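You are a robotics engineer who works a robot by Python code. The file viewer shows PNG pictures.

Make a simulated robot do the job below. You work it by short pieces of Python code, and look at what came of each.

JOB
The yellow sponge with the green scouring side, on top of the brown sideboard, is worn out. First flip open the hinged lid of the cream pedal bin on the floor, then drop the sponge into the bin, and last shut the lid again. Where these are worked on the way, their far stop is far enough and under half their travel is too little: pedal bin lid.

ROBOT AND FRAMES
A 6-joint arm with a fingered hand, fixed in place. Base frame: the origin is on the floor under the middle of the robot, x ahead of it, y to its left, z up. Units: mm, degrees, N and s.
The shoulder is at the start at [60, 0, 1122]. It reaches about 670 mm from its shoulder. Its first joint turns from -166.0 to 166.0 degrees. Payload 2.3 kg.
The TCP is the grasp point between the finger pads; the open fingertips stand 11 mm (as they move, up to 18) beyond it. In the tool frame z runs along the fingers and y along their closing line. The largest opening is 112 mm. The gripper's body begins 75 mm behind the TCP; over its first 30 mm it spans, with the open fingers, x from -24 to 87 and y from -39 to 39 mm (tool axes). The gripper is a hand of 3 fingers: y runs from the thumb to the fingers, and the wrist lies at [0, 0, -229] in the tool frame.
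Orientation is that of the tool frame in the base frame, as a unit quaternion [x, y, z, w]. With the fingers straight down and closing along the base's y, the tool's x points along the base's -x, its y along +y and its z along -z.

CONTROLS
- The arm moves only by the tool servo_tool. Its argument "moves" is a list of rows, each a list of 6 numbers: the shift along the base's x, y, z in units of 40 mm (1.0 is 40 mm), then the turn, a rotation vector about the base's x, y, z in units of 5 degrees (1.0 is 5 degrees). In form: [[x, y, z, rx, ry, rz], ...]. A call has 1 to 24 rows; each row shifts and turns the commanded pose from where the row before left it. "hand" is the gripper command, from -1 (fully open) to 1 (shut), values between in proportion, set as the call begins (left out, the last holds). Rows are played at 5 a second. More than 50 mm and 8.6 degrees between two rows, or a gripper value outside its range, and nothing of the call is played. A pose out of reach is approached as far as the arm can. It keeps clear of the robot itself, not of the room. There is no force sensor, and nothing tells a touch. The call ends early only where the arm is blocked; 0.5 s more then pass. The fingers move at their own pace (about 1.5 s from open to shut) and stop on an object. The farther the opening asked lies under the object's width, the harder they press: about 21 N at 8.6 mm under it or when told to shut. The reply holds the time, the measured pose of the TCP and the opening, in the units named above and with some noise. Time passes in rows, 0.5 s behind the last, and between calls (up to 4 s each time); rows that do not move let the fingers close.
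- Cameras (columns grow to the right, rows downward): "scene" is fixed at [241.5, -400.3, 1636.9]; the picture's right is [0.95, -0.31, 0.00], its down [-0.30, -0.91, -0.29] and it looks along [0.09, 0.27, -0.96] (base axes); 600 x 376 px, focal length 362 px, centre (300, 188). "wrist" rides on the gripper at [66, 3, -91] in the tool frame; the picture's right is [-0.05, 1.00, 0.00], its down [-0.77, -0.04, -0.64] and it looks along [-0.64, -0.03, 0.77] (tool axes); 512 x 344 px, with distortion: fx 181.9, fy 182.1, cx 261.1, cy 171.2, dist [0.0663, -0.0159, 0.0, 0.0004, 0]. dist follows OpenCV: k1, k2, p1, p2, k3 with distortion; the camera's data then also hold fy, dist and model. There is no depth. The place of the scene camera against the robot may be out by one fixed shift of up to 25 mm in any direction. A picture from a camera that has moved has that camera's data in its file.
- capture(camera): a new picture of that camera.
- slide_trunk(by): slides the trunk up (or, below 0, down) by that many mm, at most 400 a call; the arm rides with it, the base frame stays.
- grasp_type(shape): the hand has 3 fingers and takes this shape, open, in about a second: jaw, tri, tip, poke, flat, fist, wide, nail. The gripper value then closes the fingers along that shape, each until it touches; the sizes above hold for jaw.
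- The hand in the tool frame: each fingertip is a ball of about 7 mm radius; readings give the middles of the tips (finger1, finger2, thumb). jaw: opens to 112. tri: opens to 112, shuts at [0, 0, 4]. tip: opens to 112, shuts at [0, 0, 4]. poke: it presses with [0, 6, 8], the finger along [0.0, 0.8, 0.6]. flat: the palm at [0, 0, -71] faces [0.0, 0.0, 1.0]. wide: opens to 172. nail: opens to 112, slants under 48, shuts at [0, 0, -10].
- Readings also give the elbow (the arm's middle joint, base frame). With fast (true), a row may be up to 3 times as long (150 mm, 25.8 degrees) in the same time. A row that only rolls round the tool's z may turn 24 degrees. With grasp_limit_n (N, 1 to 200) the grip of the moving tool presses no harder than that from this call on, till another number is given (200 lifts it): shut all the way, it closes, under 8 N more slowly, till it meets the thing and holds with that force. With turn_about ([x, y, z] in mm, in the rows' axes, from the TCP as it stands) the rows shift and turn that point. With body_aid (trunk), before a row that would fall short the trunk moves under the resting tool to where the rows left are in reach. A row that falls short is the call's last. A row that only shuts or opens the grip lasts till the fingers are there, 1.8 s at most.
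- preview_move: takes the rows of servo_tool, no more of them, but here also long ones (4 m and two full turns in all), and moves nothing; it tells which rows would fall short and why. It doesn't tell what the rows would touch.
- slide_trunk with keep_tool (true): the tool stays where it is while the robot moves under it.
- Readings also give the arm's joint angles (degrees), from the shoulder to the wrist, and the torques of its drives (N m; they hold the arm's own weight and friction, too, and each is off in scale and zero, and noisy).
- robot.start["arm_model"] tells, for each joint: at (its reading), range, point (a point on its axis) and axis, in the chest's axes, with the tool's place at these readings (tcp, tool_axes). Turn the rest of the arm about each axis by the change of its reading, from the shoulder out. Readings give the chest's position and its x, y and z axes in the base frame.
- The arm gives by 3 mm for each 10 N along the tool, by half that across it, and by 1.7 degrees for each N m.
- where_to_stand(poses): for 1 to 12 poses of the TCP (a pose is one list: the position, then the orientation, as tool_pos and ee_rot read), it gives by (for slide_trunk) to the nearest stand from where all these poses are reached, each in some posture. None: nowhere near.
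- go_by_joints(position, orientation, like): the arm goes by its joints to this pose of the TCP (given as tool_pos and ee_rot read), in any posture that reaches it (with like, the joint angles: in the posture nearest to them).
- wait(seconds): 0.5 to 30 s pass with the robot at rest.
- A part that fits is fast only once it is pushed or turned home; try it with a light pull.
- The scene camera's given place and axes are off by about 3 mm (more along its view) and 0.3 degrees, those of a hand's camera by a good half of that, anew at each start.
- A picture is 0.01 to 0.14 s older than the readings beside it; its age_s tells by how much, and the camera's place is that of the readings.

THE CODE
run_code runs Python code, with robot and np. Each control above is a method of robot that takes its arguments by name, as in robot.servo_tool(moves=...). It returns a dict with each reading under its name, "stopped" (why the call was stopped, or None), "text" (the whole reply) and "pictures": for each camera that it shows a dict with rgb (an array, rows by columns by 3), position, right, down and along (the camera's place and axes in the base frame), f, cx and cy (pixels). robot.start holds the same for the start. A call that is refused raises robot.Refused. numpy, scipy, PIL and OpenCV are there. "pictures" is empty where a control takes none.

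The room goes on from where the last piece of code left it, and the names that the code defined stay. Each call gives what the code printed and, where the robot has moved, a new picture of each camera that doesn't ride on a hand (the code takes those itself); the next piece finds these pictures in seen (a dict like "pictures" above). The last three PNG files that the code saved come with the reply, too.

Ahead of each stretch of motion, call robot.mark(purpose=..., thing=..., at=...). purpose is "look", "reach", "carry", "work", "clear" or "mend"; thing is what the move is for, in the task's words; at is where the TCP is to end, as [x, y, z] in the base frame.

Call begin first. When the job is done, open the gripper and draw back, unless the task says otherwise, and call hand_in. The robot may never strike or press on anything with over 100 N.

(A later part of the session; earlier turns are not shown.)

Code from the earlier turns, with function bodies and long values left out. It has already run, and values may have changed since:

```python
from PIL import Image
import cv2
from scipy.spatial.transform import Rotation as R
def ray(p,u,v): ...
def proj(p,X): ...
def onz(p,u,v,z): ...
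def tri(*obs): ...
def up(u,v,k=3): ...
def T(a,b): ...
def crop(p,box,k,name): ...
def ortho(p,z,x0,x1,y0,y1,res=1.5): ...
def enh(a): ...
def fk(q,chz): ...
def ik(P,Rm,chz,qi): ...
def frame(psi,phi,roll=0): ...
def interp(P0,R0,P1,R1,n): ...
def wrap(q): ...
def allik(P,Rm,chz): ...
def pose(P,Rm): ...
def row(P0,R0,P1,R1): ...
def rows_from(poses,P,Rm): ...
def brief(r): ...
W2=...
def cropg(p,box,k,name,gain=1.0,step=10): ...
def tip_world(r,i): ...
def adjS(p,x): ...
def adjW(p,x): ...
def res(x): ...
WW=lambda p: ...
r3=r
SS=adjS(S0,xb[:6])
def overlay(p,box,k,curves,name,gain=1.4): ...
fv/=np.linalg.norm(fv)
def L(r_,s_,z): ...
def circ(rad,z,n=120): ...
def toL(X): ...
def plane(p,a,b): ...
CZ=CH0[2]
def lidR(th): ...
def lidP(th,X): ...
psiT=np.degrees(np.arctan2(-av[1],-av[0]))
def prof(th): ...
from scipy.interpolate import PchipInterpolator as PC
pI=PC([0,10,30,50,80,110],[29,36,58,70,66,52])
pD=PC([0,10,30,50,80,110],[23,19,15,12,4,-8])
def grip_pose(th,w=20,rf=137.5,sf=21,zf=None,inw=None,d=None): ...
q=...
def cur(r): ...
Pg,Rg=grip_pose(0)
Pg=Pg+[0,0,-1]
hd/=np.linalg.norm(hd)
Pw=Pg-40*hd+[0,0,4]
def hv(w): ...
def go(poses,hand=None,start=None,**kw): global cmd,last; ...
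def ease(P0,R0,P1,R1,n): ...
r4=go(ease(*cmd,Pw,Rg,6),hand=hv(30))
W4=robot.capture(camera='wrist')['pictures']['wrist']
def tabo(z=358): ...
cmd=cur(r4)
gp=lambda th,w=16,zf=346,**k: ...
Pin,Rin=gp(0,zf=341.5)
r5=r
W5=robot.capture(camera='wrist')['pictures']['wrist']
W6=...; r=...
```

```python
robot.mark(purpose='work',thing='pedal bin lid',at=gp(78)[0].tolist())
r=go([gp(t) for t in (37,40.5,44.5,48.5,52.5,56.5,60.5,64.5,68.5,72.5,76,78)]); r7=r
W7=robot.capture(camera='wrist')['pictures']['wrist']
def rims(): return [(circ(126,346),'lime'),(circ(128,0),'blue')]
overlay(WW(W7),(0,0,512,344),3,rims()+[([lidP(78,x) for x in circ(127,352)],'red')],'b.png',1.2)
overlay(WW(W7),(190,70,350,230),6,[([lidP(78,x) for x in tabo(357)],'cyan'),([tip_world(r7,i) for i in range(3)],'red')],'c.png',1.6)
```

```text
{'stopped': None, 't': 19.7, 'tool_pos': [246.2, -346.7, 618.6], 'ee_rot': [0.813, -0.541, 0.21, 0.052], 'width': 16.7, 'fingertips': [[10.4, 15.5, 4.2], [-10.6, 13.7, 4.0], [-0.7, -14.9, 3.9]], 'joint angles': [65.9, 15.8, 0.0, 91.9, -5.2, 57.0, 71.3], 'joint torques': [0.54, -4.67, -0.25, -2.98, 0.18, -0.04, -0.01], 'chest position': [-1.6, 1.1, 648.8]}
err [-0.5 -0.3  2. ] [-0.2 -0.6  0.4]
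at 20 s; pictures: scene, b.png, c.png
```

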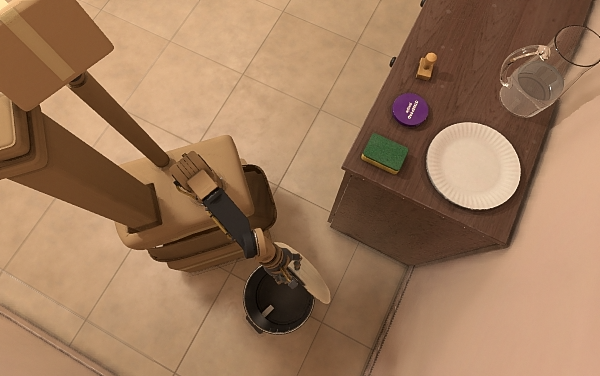

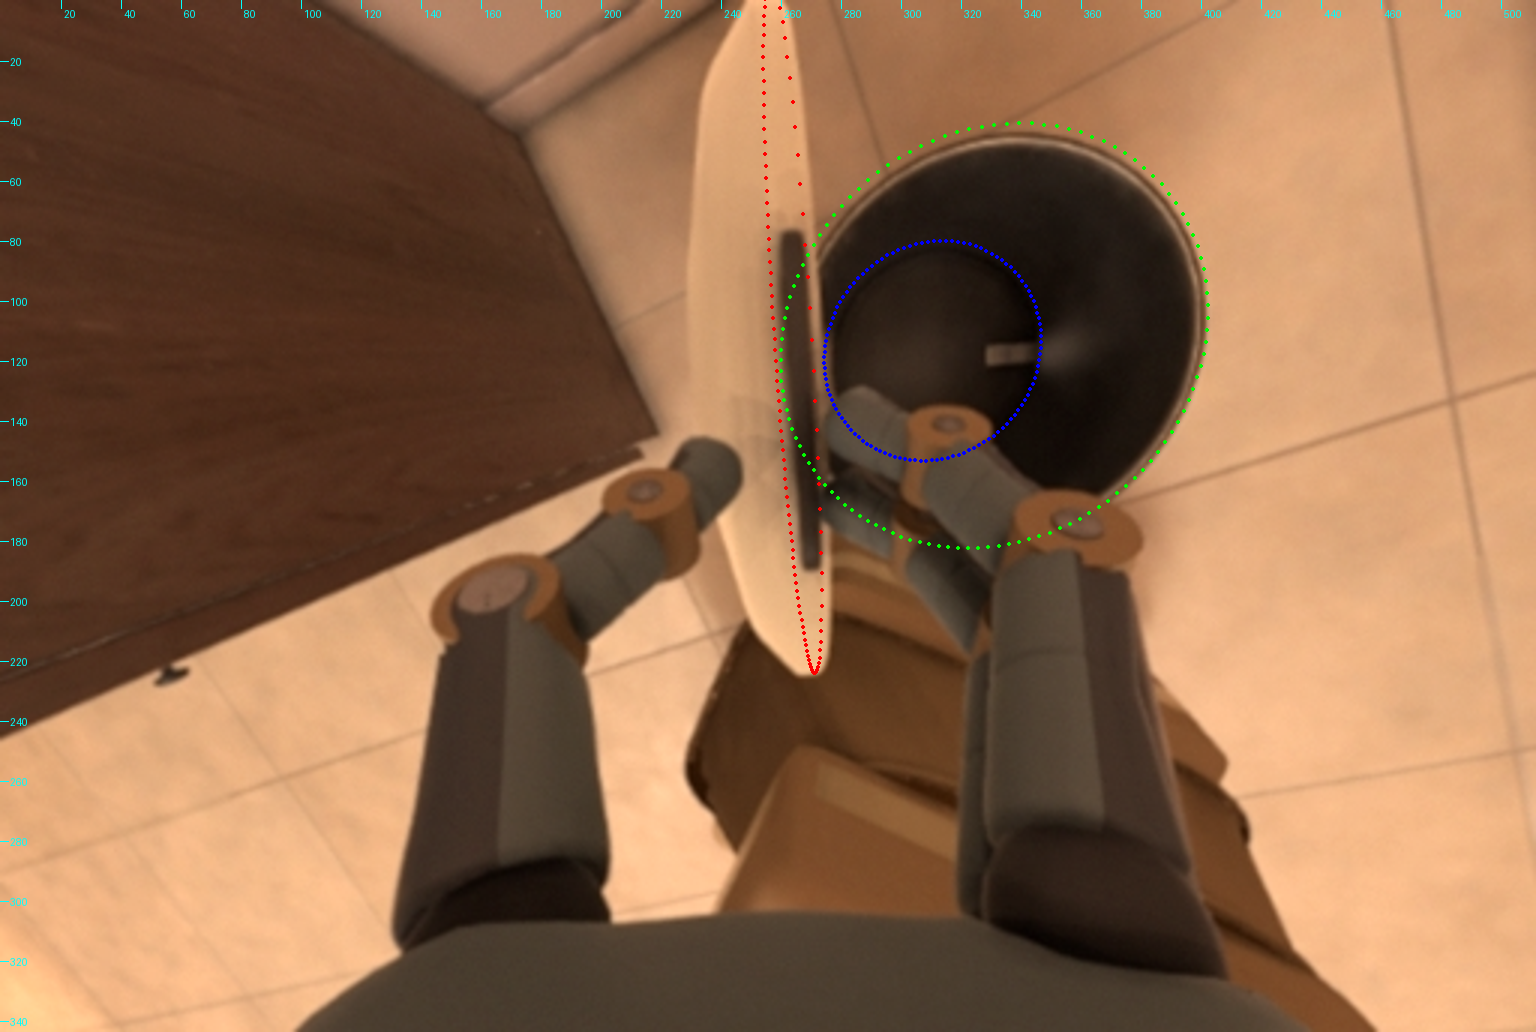

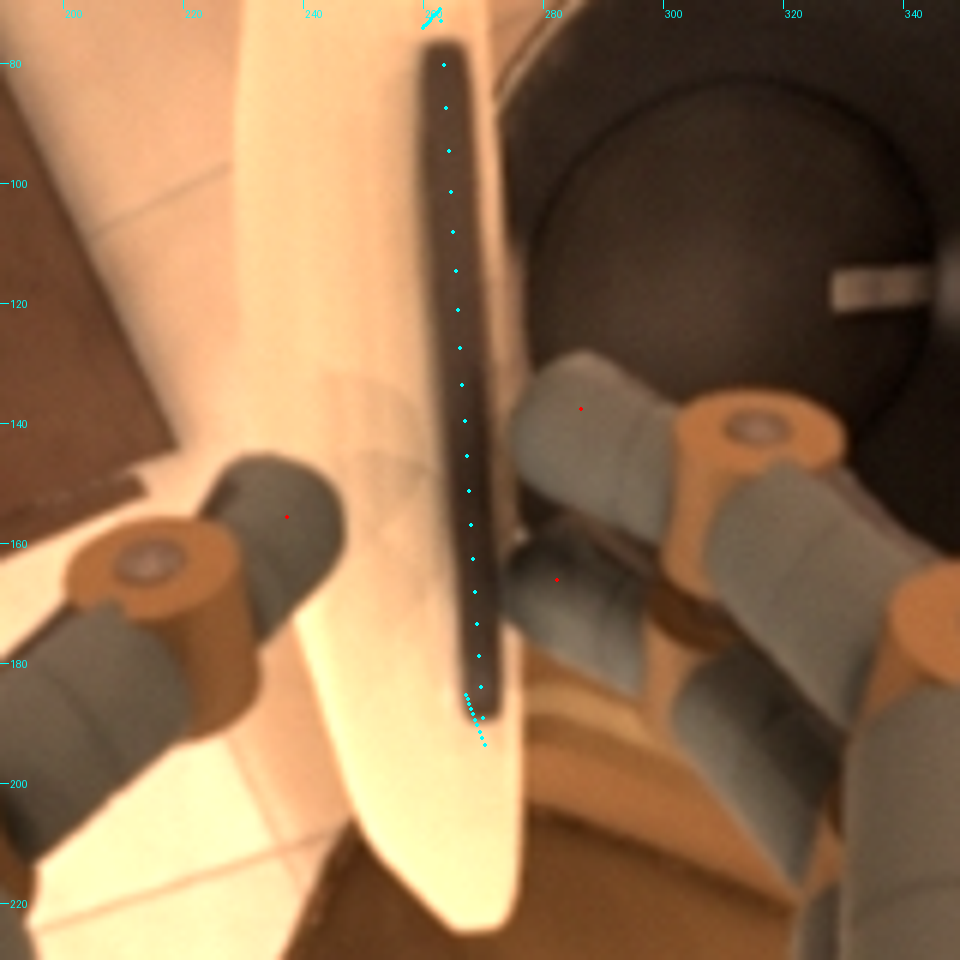

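```python
g=W2['rgb'].astype(float).sum(2)
g4=cv2.resize(g[30:100,355:412],None,fx=6,fy=6,interpolation=cv2.INTER_CUBIC)
m=(g4<270).astype(np.uint8); m=cv2.morphologyEx(m,cv2.MORPH_OPEN,cv2.getStructuringElement(cv2.MORPH_ELLIPSE,(25,25)))
cn=max(cv2.findContours(m,cv2.RETR_EXTERNAL,cv2.CHAIN_APPROX_NONE)[0],key=len)[::6,0]
uv=(cn+.5)/6-.5+[355,30]
TO=np.array([onz(WW(W2),u,v,356) for u,v in uv]); TL=np.array([toL(x) for x in TO])
print(TL[TL[:,0]>135][:,:2].round(1).tolist())
TO2=TO[TL[:,0]>128]
for nm,p,th in(('4',W4,0),('5',W5,0),('6',W6,35),('7',W7,78)):
    for dr in(0,-3,-6,-9):
        q_=proj(WW(p),np.array([lidP(th,x+dr*fv) for x in TO2])); print(nm,dr,q_[:,1].min().round(1),q_[:,1].max().round(1),np.ptp(q_[:,1]).round(1))
```

```text
[[135.1, -42.3], [136.0, -40.9], [136.9, -39.7], [138.0, -38.7], [139.0, -37.7], [140.1, -36.8], [141.1, -35.8], [141.6, -34.3], [140.9, -33.6], [139.5, -33.5], [138.2, -34.1], [136.7, -34.4], [135.3, -34.8], [135.8, 39.3], [137.1, 38.9], [138.5, 38.9], [139.9, 38.6], [141.3, 38.4], [142.6, 38.0], [143.9, 37.6], [145.0, 37.1], [146.1, 36.7], [147.0, 36.0], [148.0, 35.4], [148.7, 34.5], [149.3, 33.7], [149.7, 32.5], [150.0, 31.3], [150.2, 29.9], [150.2, 28.4], [150.3, 27.0], [150.3, 25.4], [150.4, 23.9], [150.4, 22.3], [150.4, 20.8], [150.3, 19.1], [150.3, 17.5], [150.4, 16.1], [150.3, 14.4], [150.3, 12.9], [150.3, 11.3], [150.3, 9.7], [150.2, 8.0], [150.3, 6.5], [150.3, 5.0], [150.2, 3.2], [150.2, 1.6], [150.2, 0.0], [150.2, -1.6], [150.2, -3.2], [150.2, -4.8], [150.2, -6.4], [150.2, -8.0], [150.2, -9.7], [150.1, -11.4], [150.1, -13.1], [150.1, -14.7], [150.1, -16.3], [150.0, -18.2], [150.1, -19.6], [150.1, -21.3], [149.9, -23.1], [149.9, -24.8], [150.2, -26.1], [151.4, -25.6], [152.3, -24.7], [153.2, -23.8], [154.1, -22.9], [155.1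, -22.2], [156.0, -21.3], [156.8, -20.5], [157.6, -19.4], [158.5, -18.6], [159.3, -17.7], [160.3, -17.1], [161.1, -16.2], [161.9, -15.4], [162.7, -14.6], [163.5, -13.6], [164.4, -13.0], [165.2, -12.2], [166.0, -11.4], [166.7, -10.6], [167.5, -9.8], [168.3, -9.0], [169.1, -8.3], [169.9, -7.7], [170.7, -6.9], [171.4, -6.2], [172.1, -5.3], [172.8, -4.5], [173.6, -3.9], [174.4, -3.2], [174.9, -3.5], [175.4, -4.4], [175.8, -5.2], [176.1, -6.1], [175.4, -7.0], [174.8, -7.9], [174.1, -8.7], [173.5, -9.6], [172.8, -10.5], [172.2, -11.5], [171.5, -12.4], [170.8, -13.3], [170.1, -14.2], [169.5, -15.2], [168.8, -16.1], [168.1, -17.1], [167.4, -18.0], [166.7, -19.0], [165.9, -20.0], [165.2, -20.9], [164.5, -21.9], [163.8, -22.9], [163.0, -23.9], [162.3, -24.9], [161.5, -26.0], [160.8, -27.0], [160.0, -28.0], [159.3, -29.1], [158.5, -30.1], [157.7, -31.2], [156.9, -32.3], [156.1, -33.3], [155.3, -34.4], [154.5, -35.5], [153.7, -36.6], [152.9, -37.8], [152.1, -38.9], [151.2, -40.0], [150.4, -41.2], [149.6, -42.3], [148.7, -43.5], [147.8, -44.7], [147.0, -45.8], [146.1, -47.0], [145.2, -48.2], [144.3, -49.5], [143.4, -50.7], [142.5, -51.9], [141.6, -53.2], [140.7, -54.4], [139.7, -55.7], [138.9, -56.2], [138.8, -54.6], [137.7, -54.9], [136.7, -56.0], [135.5, -57.0], [135.9, -59.4], [136.4, -60.2], [135.4, -61.6]]
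4 0 72.4 180.4 108.0
4 -3 75.1 181.7 106.6
4 -6 77.7 182.9 105.2
4 -9 80.3 184.1 103.8
5 0 82.0 220.3 138.3
5 -3 85.0 221.0 136.0
5 -6 87.9 221.6 133.7
5 -9 90.8 222.3 131.5
6 0 20.5 208.1 187.6
6 -3 23.6 206.6 183.0
6 -6 26.6 205.2 178.6
6 -9 29.5 203.9 174.4
7 0 6.4 201.7 195.3
7 -3 9.6 200.0 190.4
7 -6 12.6 198.4 185.8
7 -9 15.5 196.9 181.4
at 20 s; pictures: none, as the robot has not moved
```

```python
half=TL[(TL[:,1]>5)&(TL[:,0]>126)&(TL[:,0]<152)]
TO2=np.array([L(a,b,356) for a,b,_ in half]+[L(a,2.3-b,356) for a,b,_ in half])
for nm,p,th,obs in(('4',W4,0,87.5),('5',W5,0,101.5),('6',W6,35,(78.5,193.5)),('7',W7,78,(76.3,189.5))):
    for dr in(0,-3,-6,-9):
        q_=proj(WW(p),np.array([lidP(th,x+dr*fv) for x in TO2])); print(nm,dr,q_[:,1].min().round(1),q_[:,1].max().round(1),np.ptp(q_[:,1]).round(1),obs)
print([toL(lidP(-78,tip_world(r7,i))) for i in range(3)])
```

```text
4 0 84.2 180.4 96.3 87.5
4 -3 87.1 181.7 94.6 87.5
4 -6 89.9 182.9 93.0 87.5
4 -9 92.7 184.1 91.5 87.5
5 0 98.4 220.3 121.9 101.5
5 -3 101.7 221.0 119.2 101.5
5 -6 104.9 221.6 116.8 101.5
5 -9 107.9 222.3 114.4 101.5
6 0 61.1 208.1 147.0 (78.5, 193.5)
6 -3 63.0 206.6 143.6 (78.5, 193.5)
6 -6 64.9 205.2 140.3 (78.5, 193.5)
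6 -9 66.6 203.9 137.2 (78.5, 193.5)
7 0 50.9 201.7 150.8 (76.3, 189.5)
7 -3 52.7 200.0 147.3 (76.3, 189.5)
7 -6 54.5 198.4 144.0 (76.3, 189.5)
7 -9 56.1 196.9 140.8 (76.3, 189.5)
[array([147.7,   1.7, 345.4]), array([139.2,  20.9, 347.1]), array([141.4,  11.2, 375.7])]
at 20 s; pictures: none, as the robot has not moved
```

```python
half=TL[(TL[:,1]>5)&(TL[:,1]<40.5)&(TL[:,0]>131)&(TL[:,0]<152)]
TO2=np.array([L(a,b,356) for a,b,_ in half]+[L(a,2.3-b,356) for a,b,_ in half])
for nm,p,th,obs in(('4',W4,0,87.5),('5',W5,0,101.5),('6',W6,35,(78.5,193.5)),('7',W7,78,(76.3,189.5))):
    for dr in(0,-3,-6,-9,-12):
        q_=proj(WW(p),np.array([lidP(th,x+dr*fv) for x in TO2])); print(nm,dr,q_[:,1].min().round(1),q_[:,1].max().round(1),np.ptp(q_[:,1]).round(1),obs)
```

```text
4 0 84.2 167.0 82.8 87.5
4 -3 87.1 168.5 81.4 87.5
4 -6 89.9 169.9 80.0 87.5
4 -9 92.7 171.4 78.7 87.5
4 -12 95.3 172.7 77.4 87.5
5 0 98.4 203.3 104.9 101.5
5 -3 101.7 204.4 102.7 101.5
5 -6 104.9 205.4 100.6 101.5
5 -9 107.9 206.4 98.5 101.5
5 -12 110.8 207.3 96.6 101.5
6 0 76.2 198.1 122.0 (78.5, 193.5)
6 -3 77.9 196.7 118.8 (78.5, 193.5)
6 -6 79.5 195.3 115.8 (78.5, 193.5)
6 -9 81.0 194.0 113.0 (78.5, 193.5)
6 -12 82.5 192.8 110.3 (78.5, 193.5)
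7 0 68.7 193.4 124.8 (76.3, 189.5)
7 -3 70.1 191.7 121.6 (76.3, 189.5)
7 -6 71.4 190.1 118.7 (76.3, 189.5)
7 -9 72.7 188.6 115.9 (76.3, 189.5)
7 -12 73.8 187.1 113.2 (76.3, 189.5)
at 20 s; pictures: none, as the robot has not moved
```

```python
Pold=gp(81)[0]
H=L(-121.5,0,344)
gp=lambda th,w=16,zf=346,rf=139,**k: grip_pose(th,w=w,zf=zf,rf=rf,**k)
cmd=cur(r7)
print(Pold,gp(81)[0])
robot.mark(purpose='work',thing='pedal bin lid',at=gp(91)[0].tolist())
r=go([gp(79.5,rf=143),gp(82),gp(85),gp(87.5),gp(89.5),gp(91)]); r8=r
W8=robot.capture(camera='wrist')['pictures']['wrist']
overlay(WW(W8),(0,0,512,344),3,rims()+[([lidP(91,x) for x in circ(127,352)],'red')],'b.png',1.2)
overlay(WW(W8),(190,50,350,230),6,[([lidP(91,x) for x in tabo(357)],'cyan'),([tip_world(r8,i) for i in range(3)],'red')],'c.png',1.4)
```

```text
[ 259.2 -340.1  619. ] [ 260.9 -339.3  610.9]
{'stopped': None, 't': 21.3, 'tool_pos': [303.9, -317.5, 612.6], 'ee_rot': [0.821, -0.519, 0.196, 0.134], 'width': 17.1, 'fingertips': [[10.4, 15.5, 4.2], [-9.7, 15.4, 4.6], [-0.7, -14.9, 3.9]], 'joint angles': [47.5, 15.9, 0.0, 94.6, -26.2, 51.4, 100.6], 'joint torques': [0.4, -5.37, -0.34, -2.58, 0.0, -0.26, -0.03], 'chest position': [-1.4, 1.2, 648.8]}
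err [1.5 0.7 0.1] [ 0.2 -0.1 -0.7]
at 21 s; pictures: scene, b.png, c.png
```

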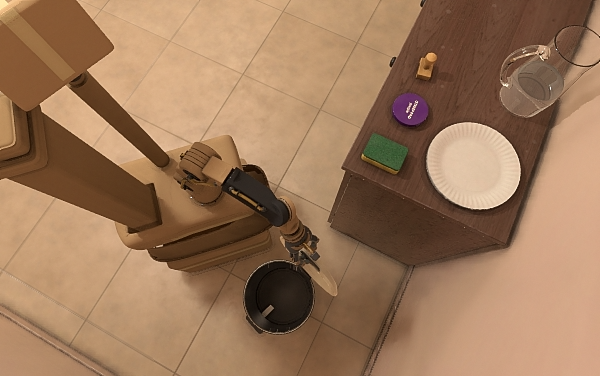

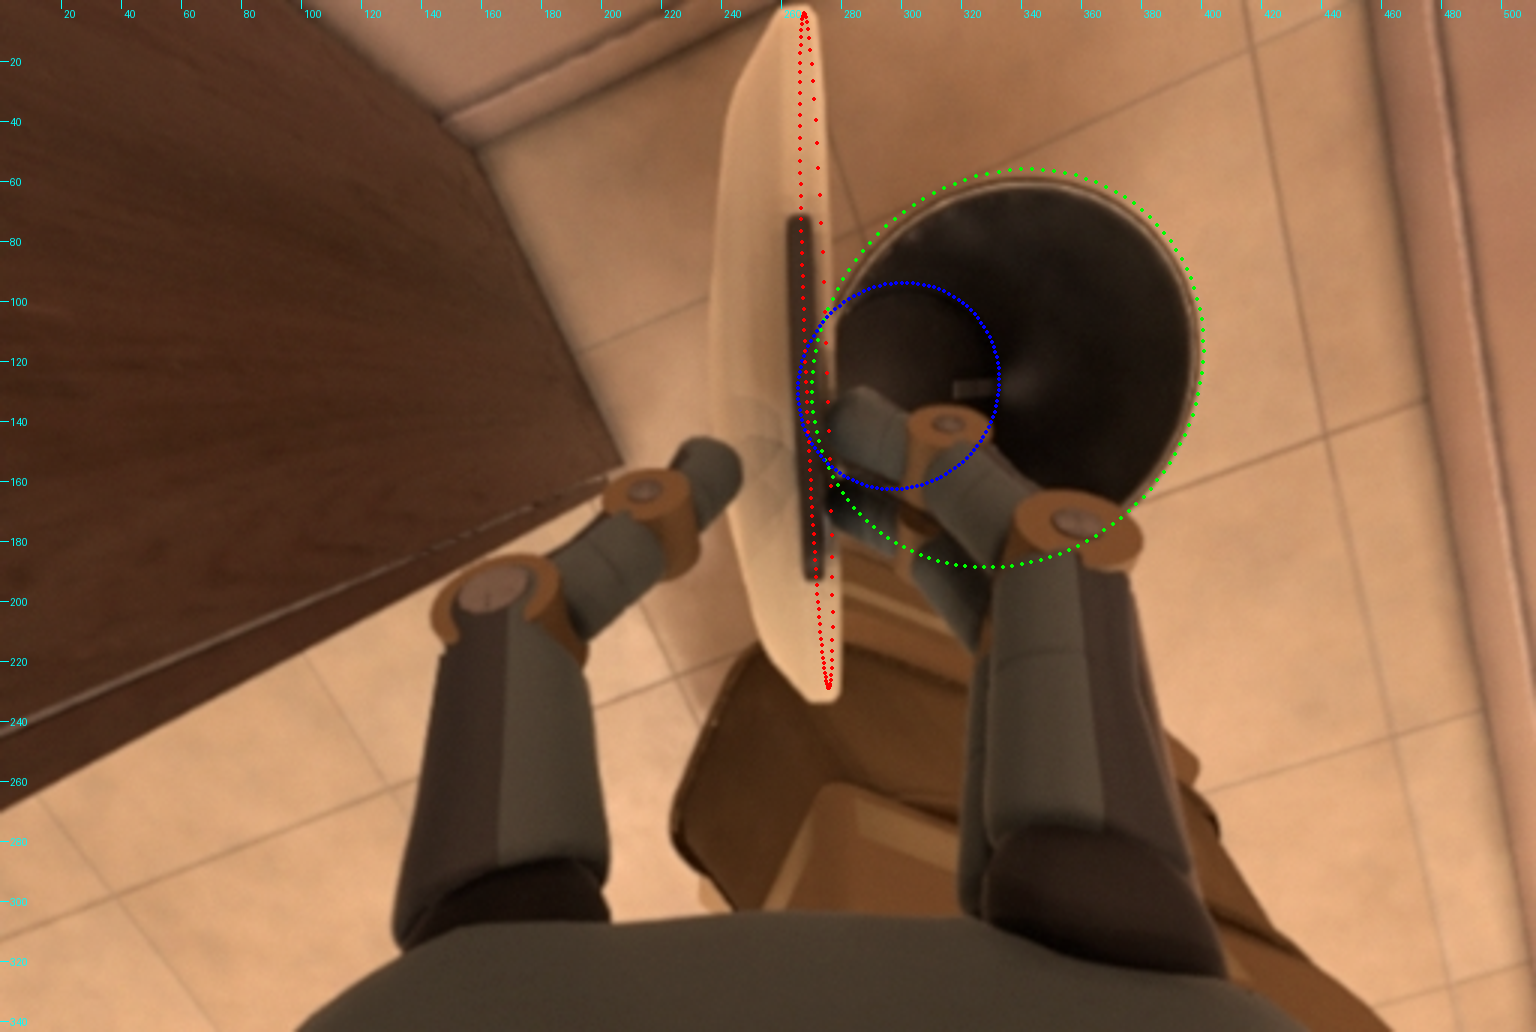

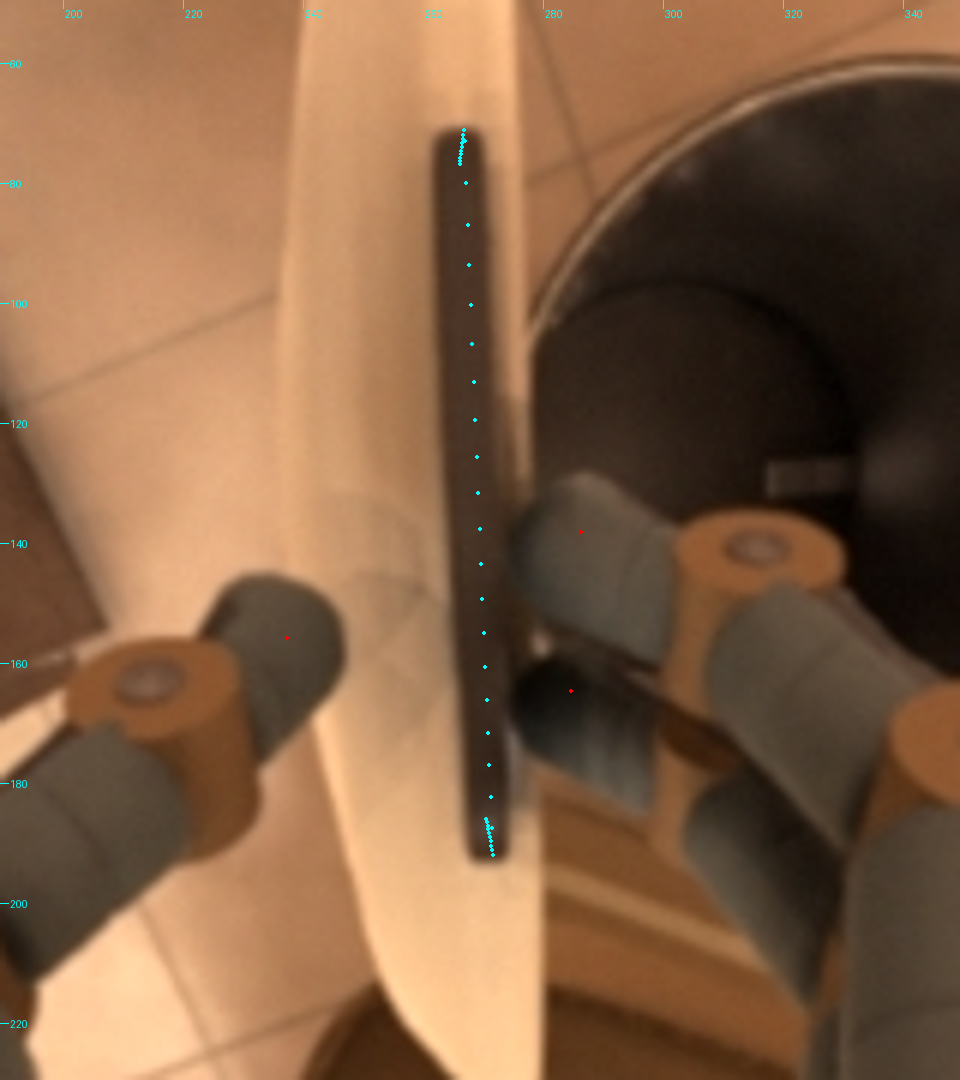

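```python
S8=seen['scene']
robot.mark(purpose='work',thing='pedal bin lid',at=gp(97)[0].tolist())
r=go([gp(92.5),gp(94.2),gp(95.8),gp(97)]); r9=r
W9=robot.capture(camera='wrist')['pictures']['wrist']; S9=robot.capture(camera='scene')['pictures']['scene']
overlay(WW(W9),(0,0,512,344),3,rims()+[([lidP(97,x) for x in circ(127,352)],'red'),([lidP(97,x) for x in tabo(357)],'cyan')],'b.png',1.2)
im=Image.new('RGB',(1440,720)); im.paste(cropg(S8,(230,230,350,350),6,None,1.3),(0,0)); im.paste(cropg(S9,(230,230,350,350),6,None,1.3),(720,0)); im.save('c.png')
```

```text
{'stopped': None, 't': 22.5, 'tool_pos': [327.4, -306.0, 610.2], 'ee_rot': [0.825, -0.499, 0.198, 0.175], 'width': 16.6, 'fingertips': [[10.9, 16.6, 5.2], [-9.7, 16.7, 4.3], [-0.6, -15.6, 3.6]], 'joint angles': [39.8, 17.5, 0.0, 94.6, -37.0, 51.2, 112.6], 'joint torques': [-1.57, -4.61, -0.35, -2.29, 0.78, -0.46, -0.01], 'chest position': [-2.0, 1.1, 648.8]}
err [ 0.3 -0.6  0.5] [-0.   0.2 -0.8]
at 22 s; pictures: scene, b.png, c.png
```

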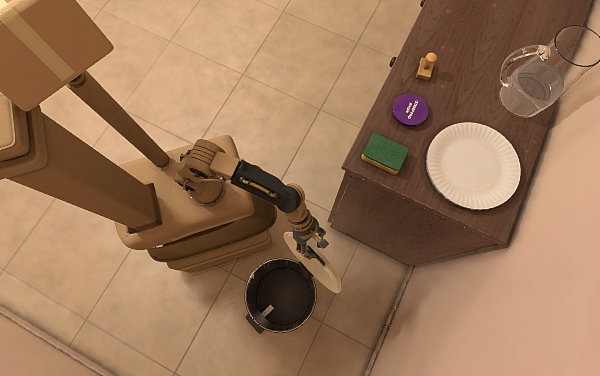

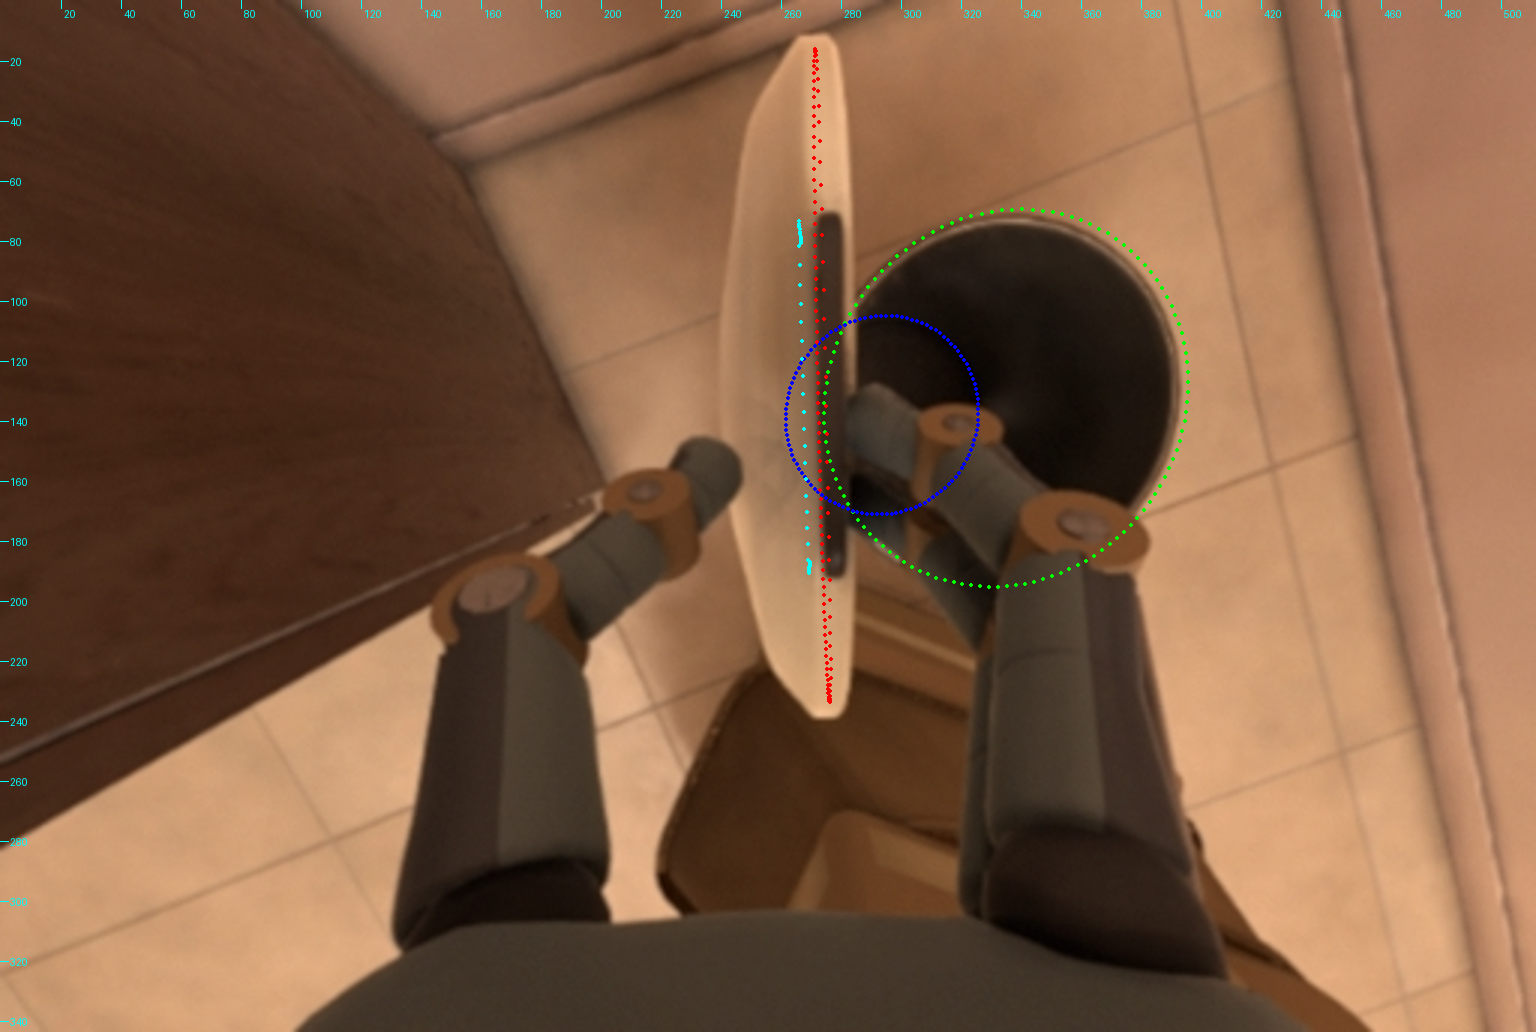

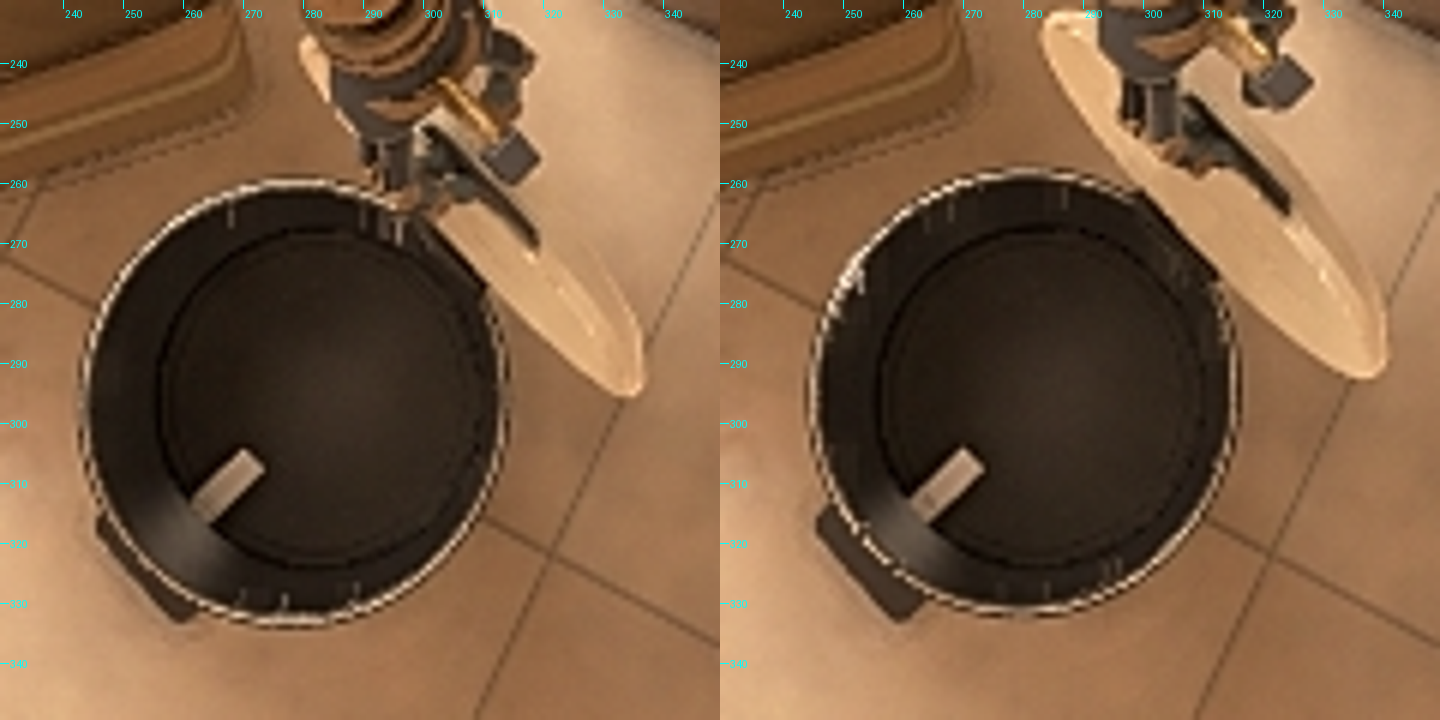

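```python
robot.mark(purpose='mend',thing='pedal bin lid',at=gp(91)[0].tolist())
r=go([gp(96),gp(94.6),gp(93.2),gp(92),gp(91)],hand=hv(26)); r10=r
W10=robot.capture(camera='wrist')['pictures']['wrist']; S10=robot.capture(camera='scene')['pictures']['scene']
overlay(WW(W10),(0,0,512,344),3,rims()+[([lidP(91,x) for x in circ(127,352)],'red'),([lidP(91,x) for x in tabo(357)],'cyan')],'b.png',1.2)
im=Image.new('RGB',(1440,720)); im.paste(cropg(S8,(230,230,350,350),6,None,1.3),(0,0)); im.paste(cropg(S10,(230,230,350,350),6,None,1.3),(720,0)); im.save('c.png')
```

```text
{'stopped': None, 't': 24.0, 'tool_pos': [301.2, -316.7, 611.6], 'ee_rot': [0.824, -0.515, 0.193, 0.134], 'width': 25.3, 'fingertips': [[9.3, 18.9, 5.5], [-10.2, 19.1, 4.7], [0.6, -19.2, 3.3]], 'joint angles': [47.7, 16.0, 0.0, 94.5, -26.0, 51.5, 99.8], 'joint torques': [0.38, -4.75, -0.35, -3.04, -0.13, -0.12, -0.01], 'chest position': [-1.4, 1.2, 648.8]}
err [-1.2  1.5 -0.9] [ 0.3  0.3 -0.2]
at 24 s; pictures: scene, b.png, c.png
```

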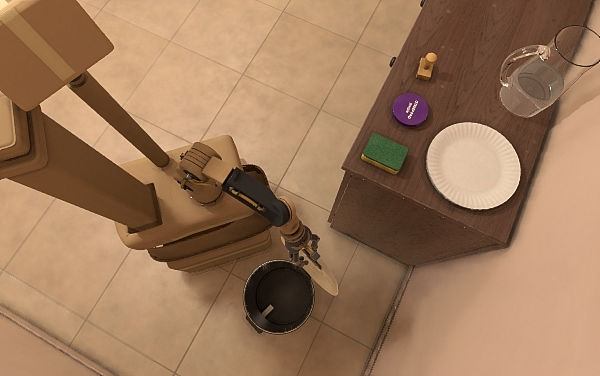

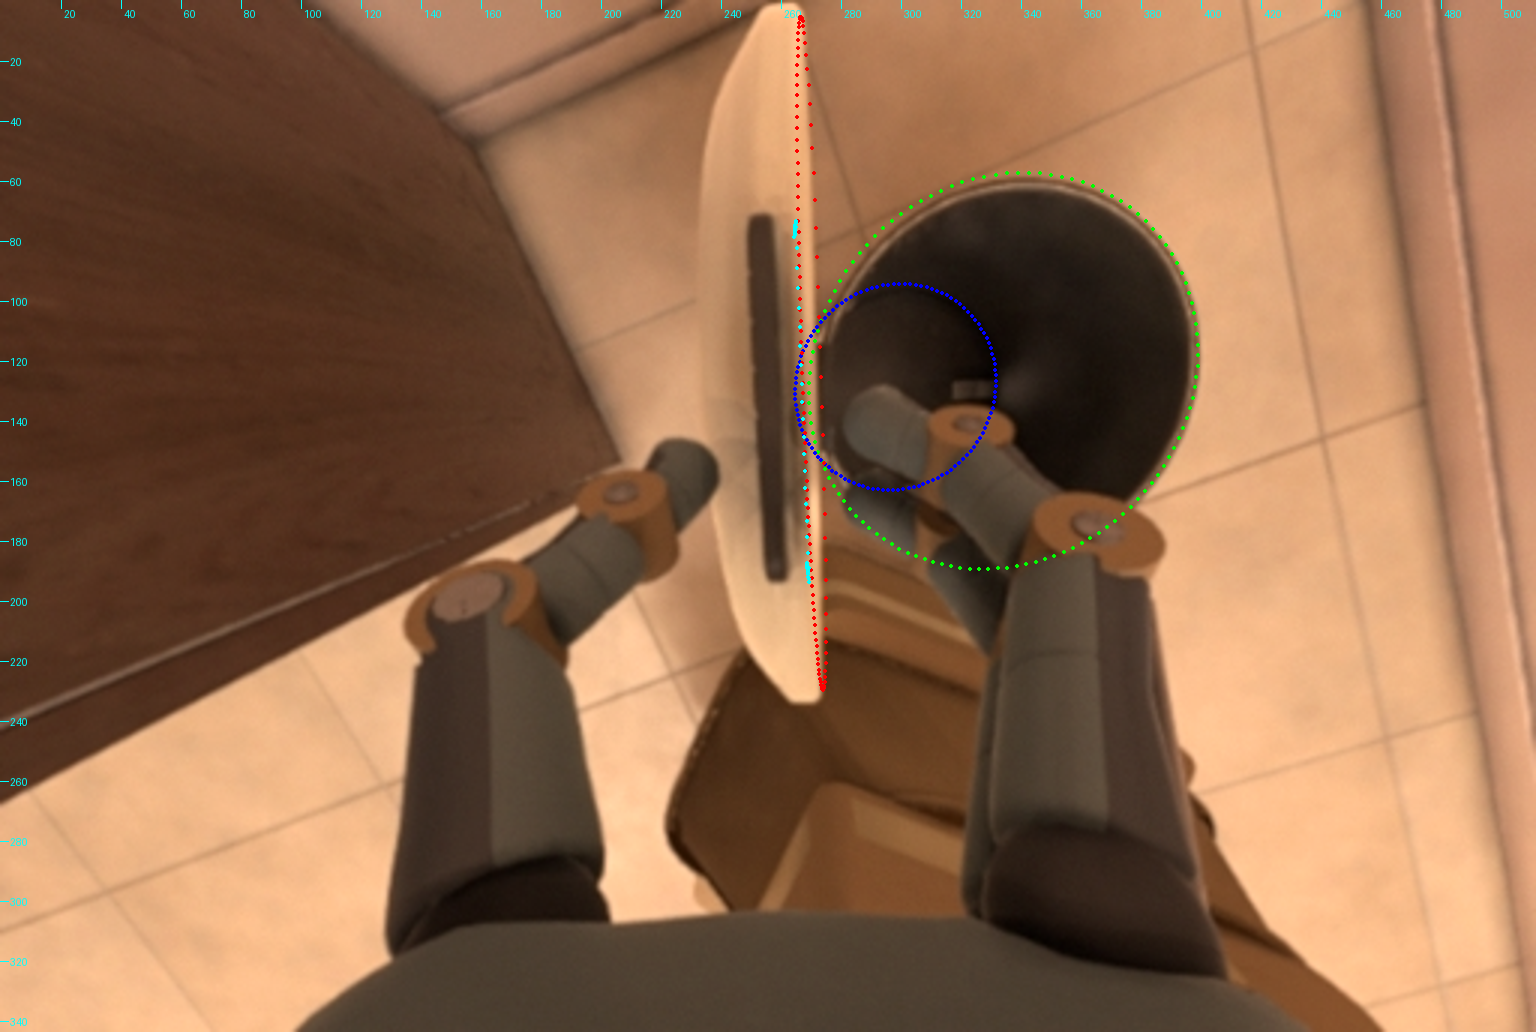

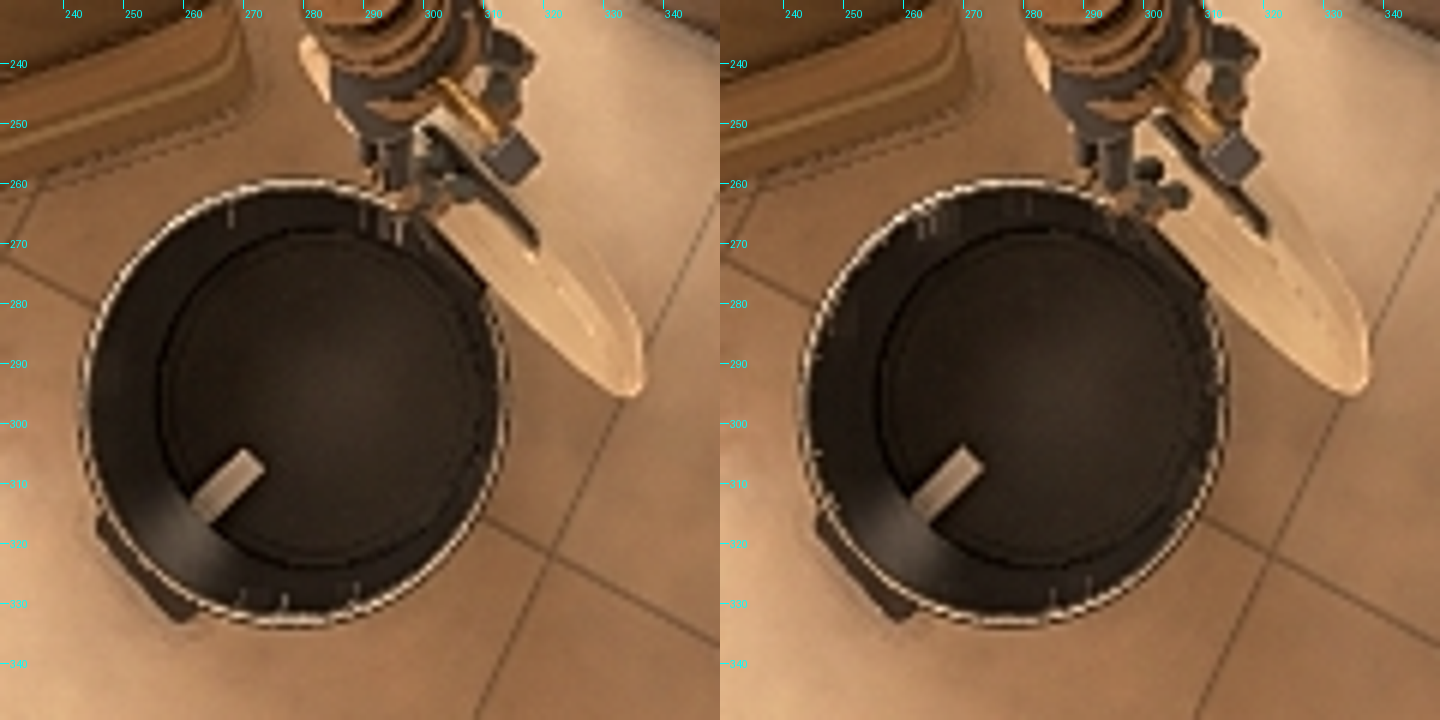

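```python
for zt_ in(830,834,838):
    cs=np.array([onz(SS,*q,zt_) for q in[(372.8,131.3),(408.6,147.8),(398.2,170.8),(362,153.8)]]); print(cs.mean(0),np.linalg.norm(cs[1]-cs[0]),np.linalg.norm(cs[2]-cs[1]),np.degrees(np.arctan2(*((cs[1]-cs[0]+cs[2]-cs[3])[[1,0]]))))
def down_frame(head,lean):
    h,l=np.radians([head,lean]); z=np.array([np.cos(h)*np.sin(l),np.sin(h)*np.sin(l),-np.cos(l)])
    y=np.array([np.sin(h),-np.cos(h),0]); return np.stack([np.cross(y,z),y,z],1)
Rs=down_frame(-45,33); Ps=np.array([543,-158,821.])-4*Rs[:,2]
print(cur(r10)[1].round(2)*100,Rs.round(2)*100)
for cz in(880,900,930):
  for P in(Ps-90*Rs[:,2],Ps,Ps+[-20,0,60]):
    q,e=ik(P,Rs,cz,r10['joint angles']); print(cz,q,round(e,1),np.linalg.norm(fk(q,cz)[2][4]-[60,0,cz]).round())
Rd=down_frame(-64,25)
for cz,z in((900,750),(900,620),(650,370)):
    q,e=ik(L(8,0,z),Rd,cz,r10['joint angles']); print(cz,q,round(e,1))
```

```text
[ 543.  -157.4  830. ] 93.84140711927527 65.18016862898895 -44.76394931949719
[ 541.5 -158.7  834. ] 93.37480343974342 64.8560760194639 -44.76394931949723
[ 540.1 -159.9  838. ] 92.90819976021152 64.53198340993873 -44.76394931949723
[[ 39. -90.  18.]
 [-80. -43. -42.]
 [ 46.   2. -89.]] [[ 59. -71.  39.]
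 [-59. -71. -39.]
 [ 54.   0. -84.]]
880 [  5.3  33.2   0.   55.2 -44.7  78.9 111.6] 0.0 418.0
880 [  9.8  46.3   0.   52.  -40.2  65.5 115.7] 0.0 422.0
880 [ 10.3  40.1   0.   47.3 -41.9  77.9 106.5] 0.0 427.0
900 [  5.3  32.3   0.   62.  -43.4  72.1 116.6] 0.0 408.0
900 [  9.8  46.7   0.   56.7 -39.9  59.9 119.9] 0.0 416.0
900 [ 10.3  38.9   0.   54.7 -40.5  70.6 111.5] 0.0 418.0
930 [  5.3  32.4   0.   70.  -42.6  63.2 123.5] 0.0 395.0
930 [  9.8  48.3   0.   61.8 -40.2  52.7 125.9] 0.0 408.0
930 [ 10.3  38.9   0.   62.9 -39.6  61.4 118.1] 0.0 407.0
900 [ 77.2  30.9   0.  102.6   7.7  26.2  58. ] 0.0
900 [ 77.2  54.6   0.  101.4 -83.3  -6.4 164.4] 0.0
650 [ 77.2  54.6   0.  101.4 -83.3  -6.4 164.4] 0.0
at 24 s; pictures: none, as the robot has not moved
```

```python
Ps=np.array([541.5,-158.7,821.])-4*Rs[:,2]
Pa=Ps-65*Rs[:,2]
robot.mark(purpose='clear',thing='pedal bin lid',at=[301,-317,862])
r=robot.slide_trunk(by=250); brief(r); r11=r
if r['stopped'] is None:
    cmd=cur(r11)
    def bez(P0,R0,Pc,P1,R1,n):
        rv=R.from_matrix(R1@R0.T).as_rotvec(); out=[]
        for k in range(1,n+1):
            t=k/n; t=0.5*t+0.5*(3*t*t-2*t**3)
            out.append(((1-t)**2*P0+2*t*(1-t)*np.array(Pc)+t*t*P1,R.from_rotvec(rv*t).as_matrix()@R0))
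        return out
    path=bez(*cmd,[440,-175,925],Pa,Rs,10)
    pv=robot.preview_move(moves=rows_from(path+[(Ps,Rs)],*cmd))['text']; print(pv)
    if pv.startswith('every'):
        robot.mark(purpose='reach',thing='sponge',at=Ps.tolist())
        r12=go(path,hand=hv(94))
        W12=robot.capture(camera='wrist')['pictures']['wrist']
        cs=np.array([onz(SS,*q,834) for q in[(372.8,131.3),(408.6,147.8),(398.2,170.8),(362,153.8)]])
        def poly(c,n=15): return [c[i]+(c[(i+1)%len(c)]-c[i])*t for i in range(len(c)) for t in np.linspace(0,1,n)]
        overlay(WW(W12),(0,0,512,344),3,[(poly(cs),'red'),(poly(cs-[0,0,32]),'cyan')],'b.png',1.1)
```

```text
{'stopped': None, 't': 27.5, 'tool_pos': [302.0, -317.5, 858.7], 'ee_rot': [0.824, -0.515, 0.193, 0.135], 'width': 25.3, 'fingertips': [[9.3, 18.9, 5.5], [-10.2, 19.1, 4.7], [0.6, -19.2, 3.3]], 'joint angles': [47.6, 16.0, 0.0, 94.9, -26.1, 51.2, 100.1], 'joint torques': [0.18, -5.58, -0.26, -3.03, -0.12, -0.12, -0.02], 'chest position': [0.1, 0.9, 897.9]}
every row is in reach
fingertips at the last pose, as now bent (base frame): [[535.0, -179.0, 828.0], [523.0, -167.0, 818.0], [556.0, -145.0, 824.0]]
{'stopped': None, 't': 30.4, 'tool_pos': [515.2, -132.5, 881.0], 'ee_rot': [0.885, -0.37, 0.263, 0.107], 'width': 94.2, 'fingertips': [[10.3, 53.2, 3.3], [-10.0, 52.8, 5.3], [-0.1, -53.7, 3.8]], 'joint angles': [7.2, 35.3, 0.0, 61.4, -41.8, 68.5, 117.2], 'joint torques': [0.29, -7.11, -0.35, -2.6, -0.21, -0.25, 0.03], 'chest position': [0.5, 1.3, 897.8]}
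err [ 0.3 -0.4  2.1] [ 0.2 -0.2 -0.3]
at 30 s; pictures: scene, b.png
```

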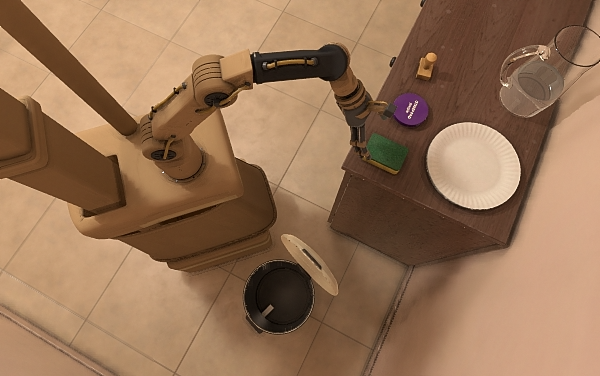

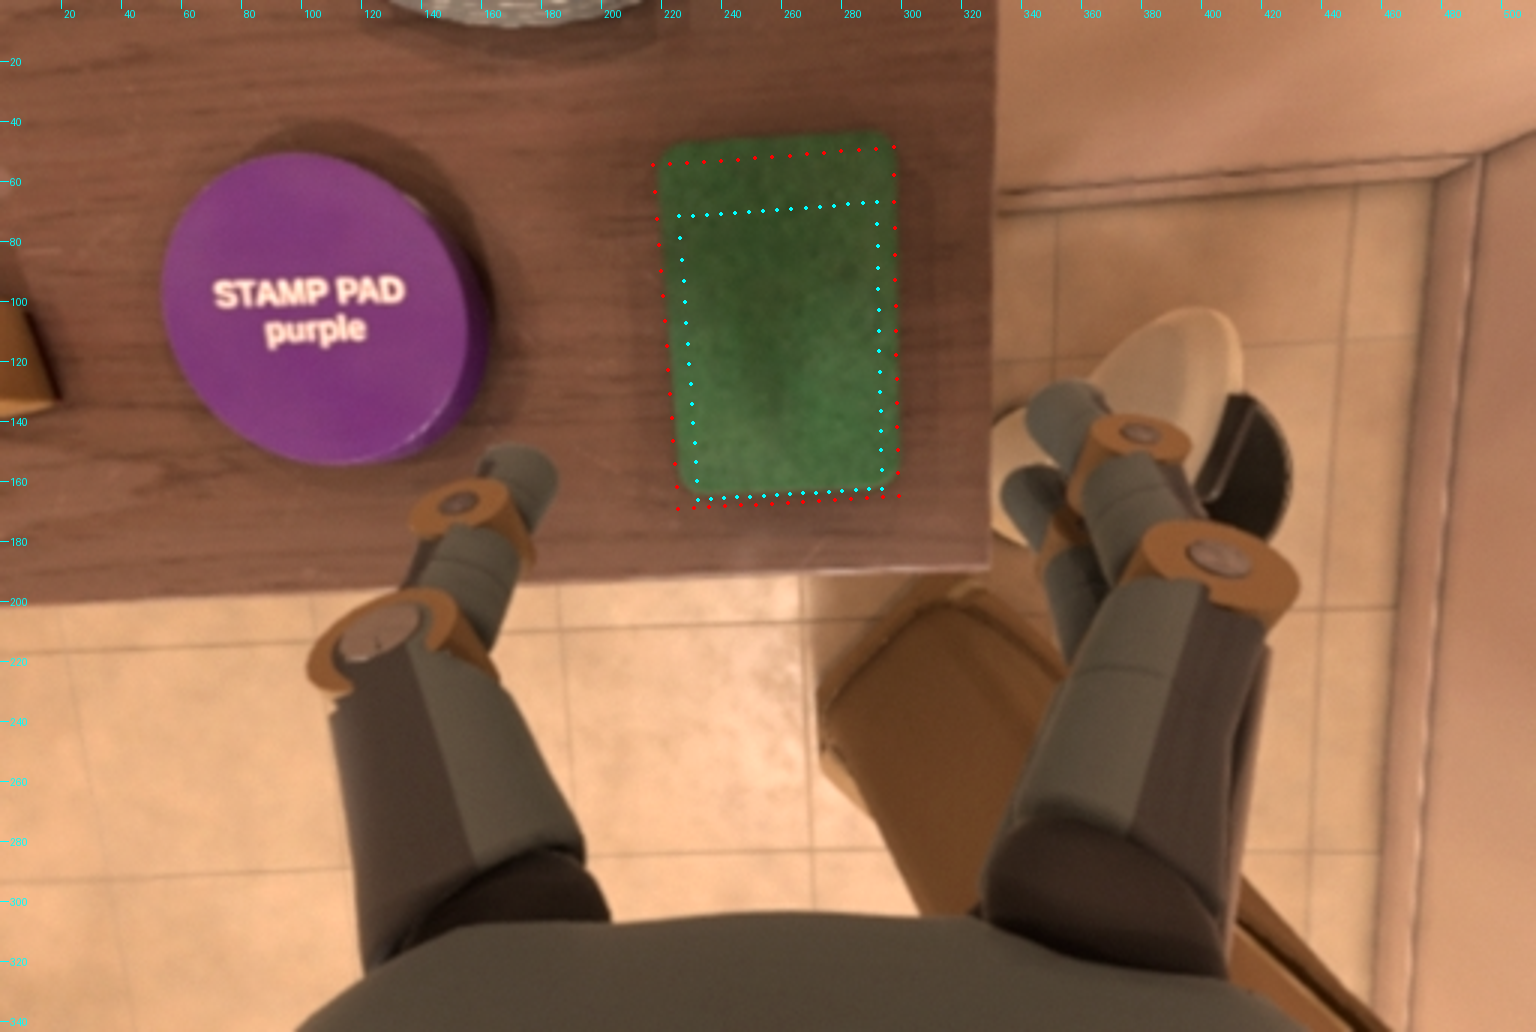

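```python
cmd=cur(r12)
Ps=np.array([543.5,-161,820.])-4*Rs[:,2]
robot.mark(purpose='reach',thing='sponge',at=Ps.tolist())
r13=go(ease(*cmd,Ps,Rs,5))
if r13['stopped'] is None and np.linalg.norm(cur(r13)[0]-Ps)<4:
    r14=go([cmd],hand=1,grasp_limit_n=10)
    print([tip_world(r14,i) for i in range(3)])
W14=robot.capture(camera='wrist')['pictures']['wrist']; crop(W14,(0,0,512,344),3,'b.png')
```

```text
{'stopped': None, 't': 31.8, 'tool_pos': [542.1, -160.3, 823.3], 'ee_rot': [0.885, -0.368, 0.262, 0.112], 'width': 94.2, 'fingertips': [[10.3, 53.2, 3.3], [-10.0, 52.8, 5.3], [-0.1, -53.7, 3.8]], 'joint angles': [10.3, 47.1, 0.0, 55.7, -40.0, 60.4, 119.3], 'joint torques': [0.18, -7.85, -0.32, -2.63, -0.21, -0.25, 0.05], 'chest position': [0.6, 1.2, 897.8]}
err [ 0.1 -0.8 -0.1] [-0.3  0.1 -0.2]
{'stopped': None, 't': 33.9, 'tool_pos': [542.0, -160.2, 823.7], 'ee_rot': [0.885, -0.367, 0.263, 0.112], 'width': 56.5, 'fingertips': [[10.1, 30.9, 5.1], [-9.3, 33.3, 4.9], [-0.3, -39.2, 4.3]], 'joint angles': [10.2, 47.0, 0.0, 55.8, -40.0, 60.4, 119.3], 'joint torques': [0.13, -7.37, -0.27, -2.76, -0.16, -0.18, 0.01], 'chest position': [0.6, 1.2, 897.8]}
err [ 0.  -0.7  0.3] [-0.4  0.1 -0.1]
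[array([ 528. , -190. ,  825.1]), array([ 514.8, -180.1,  814.7]), array([ 571.3, -134.1,  819.7])]
at 34 s; pictures: scene, b.png
```

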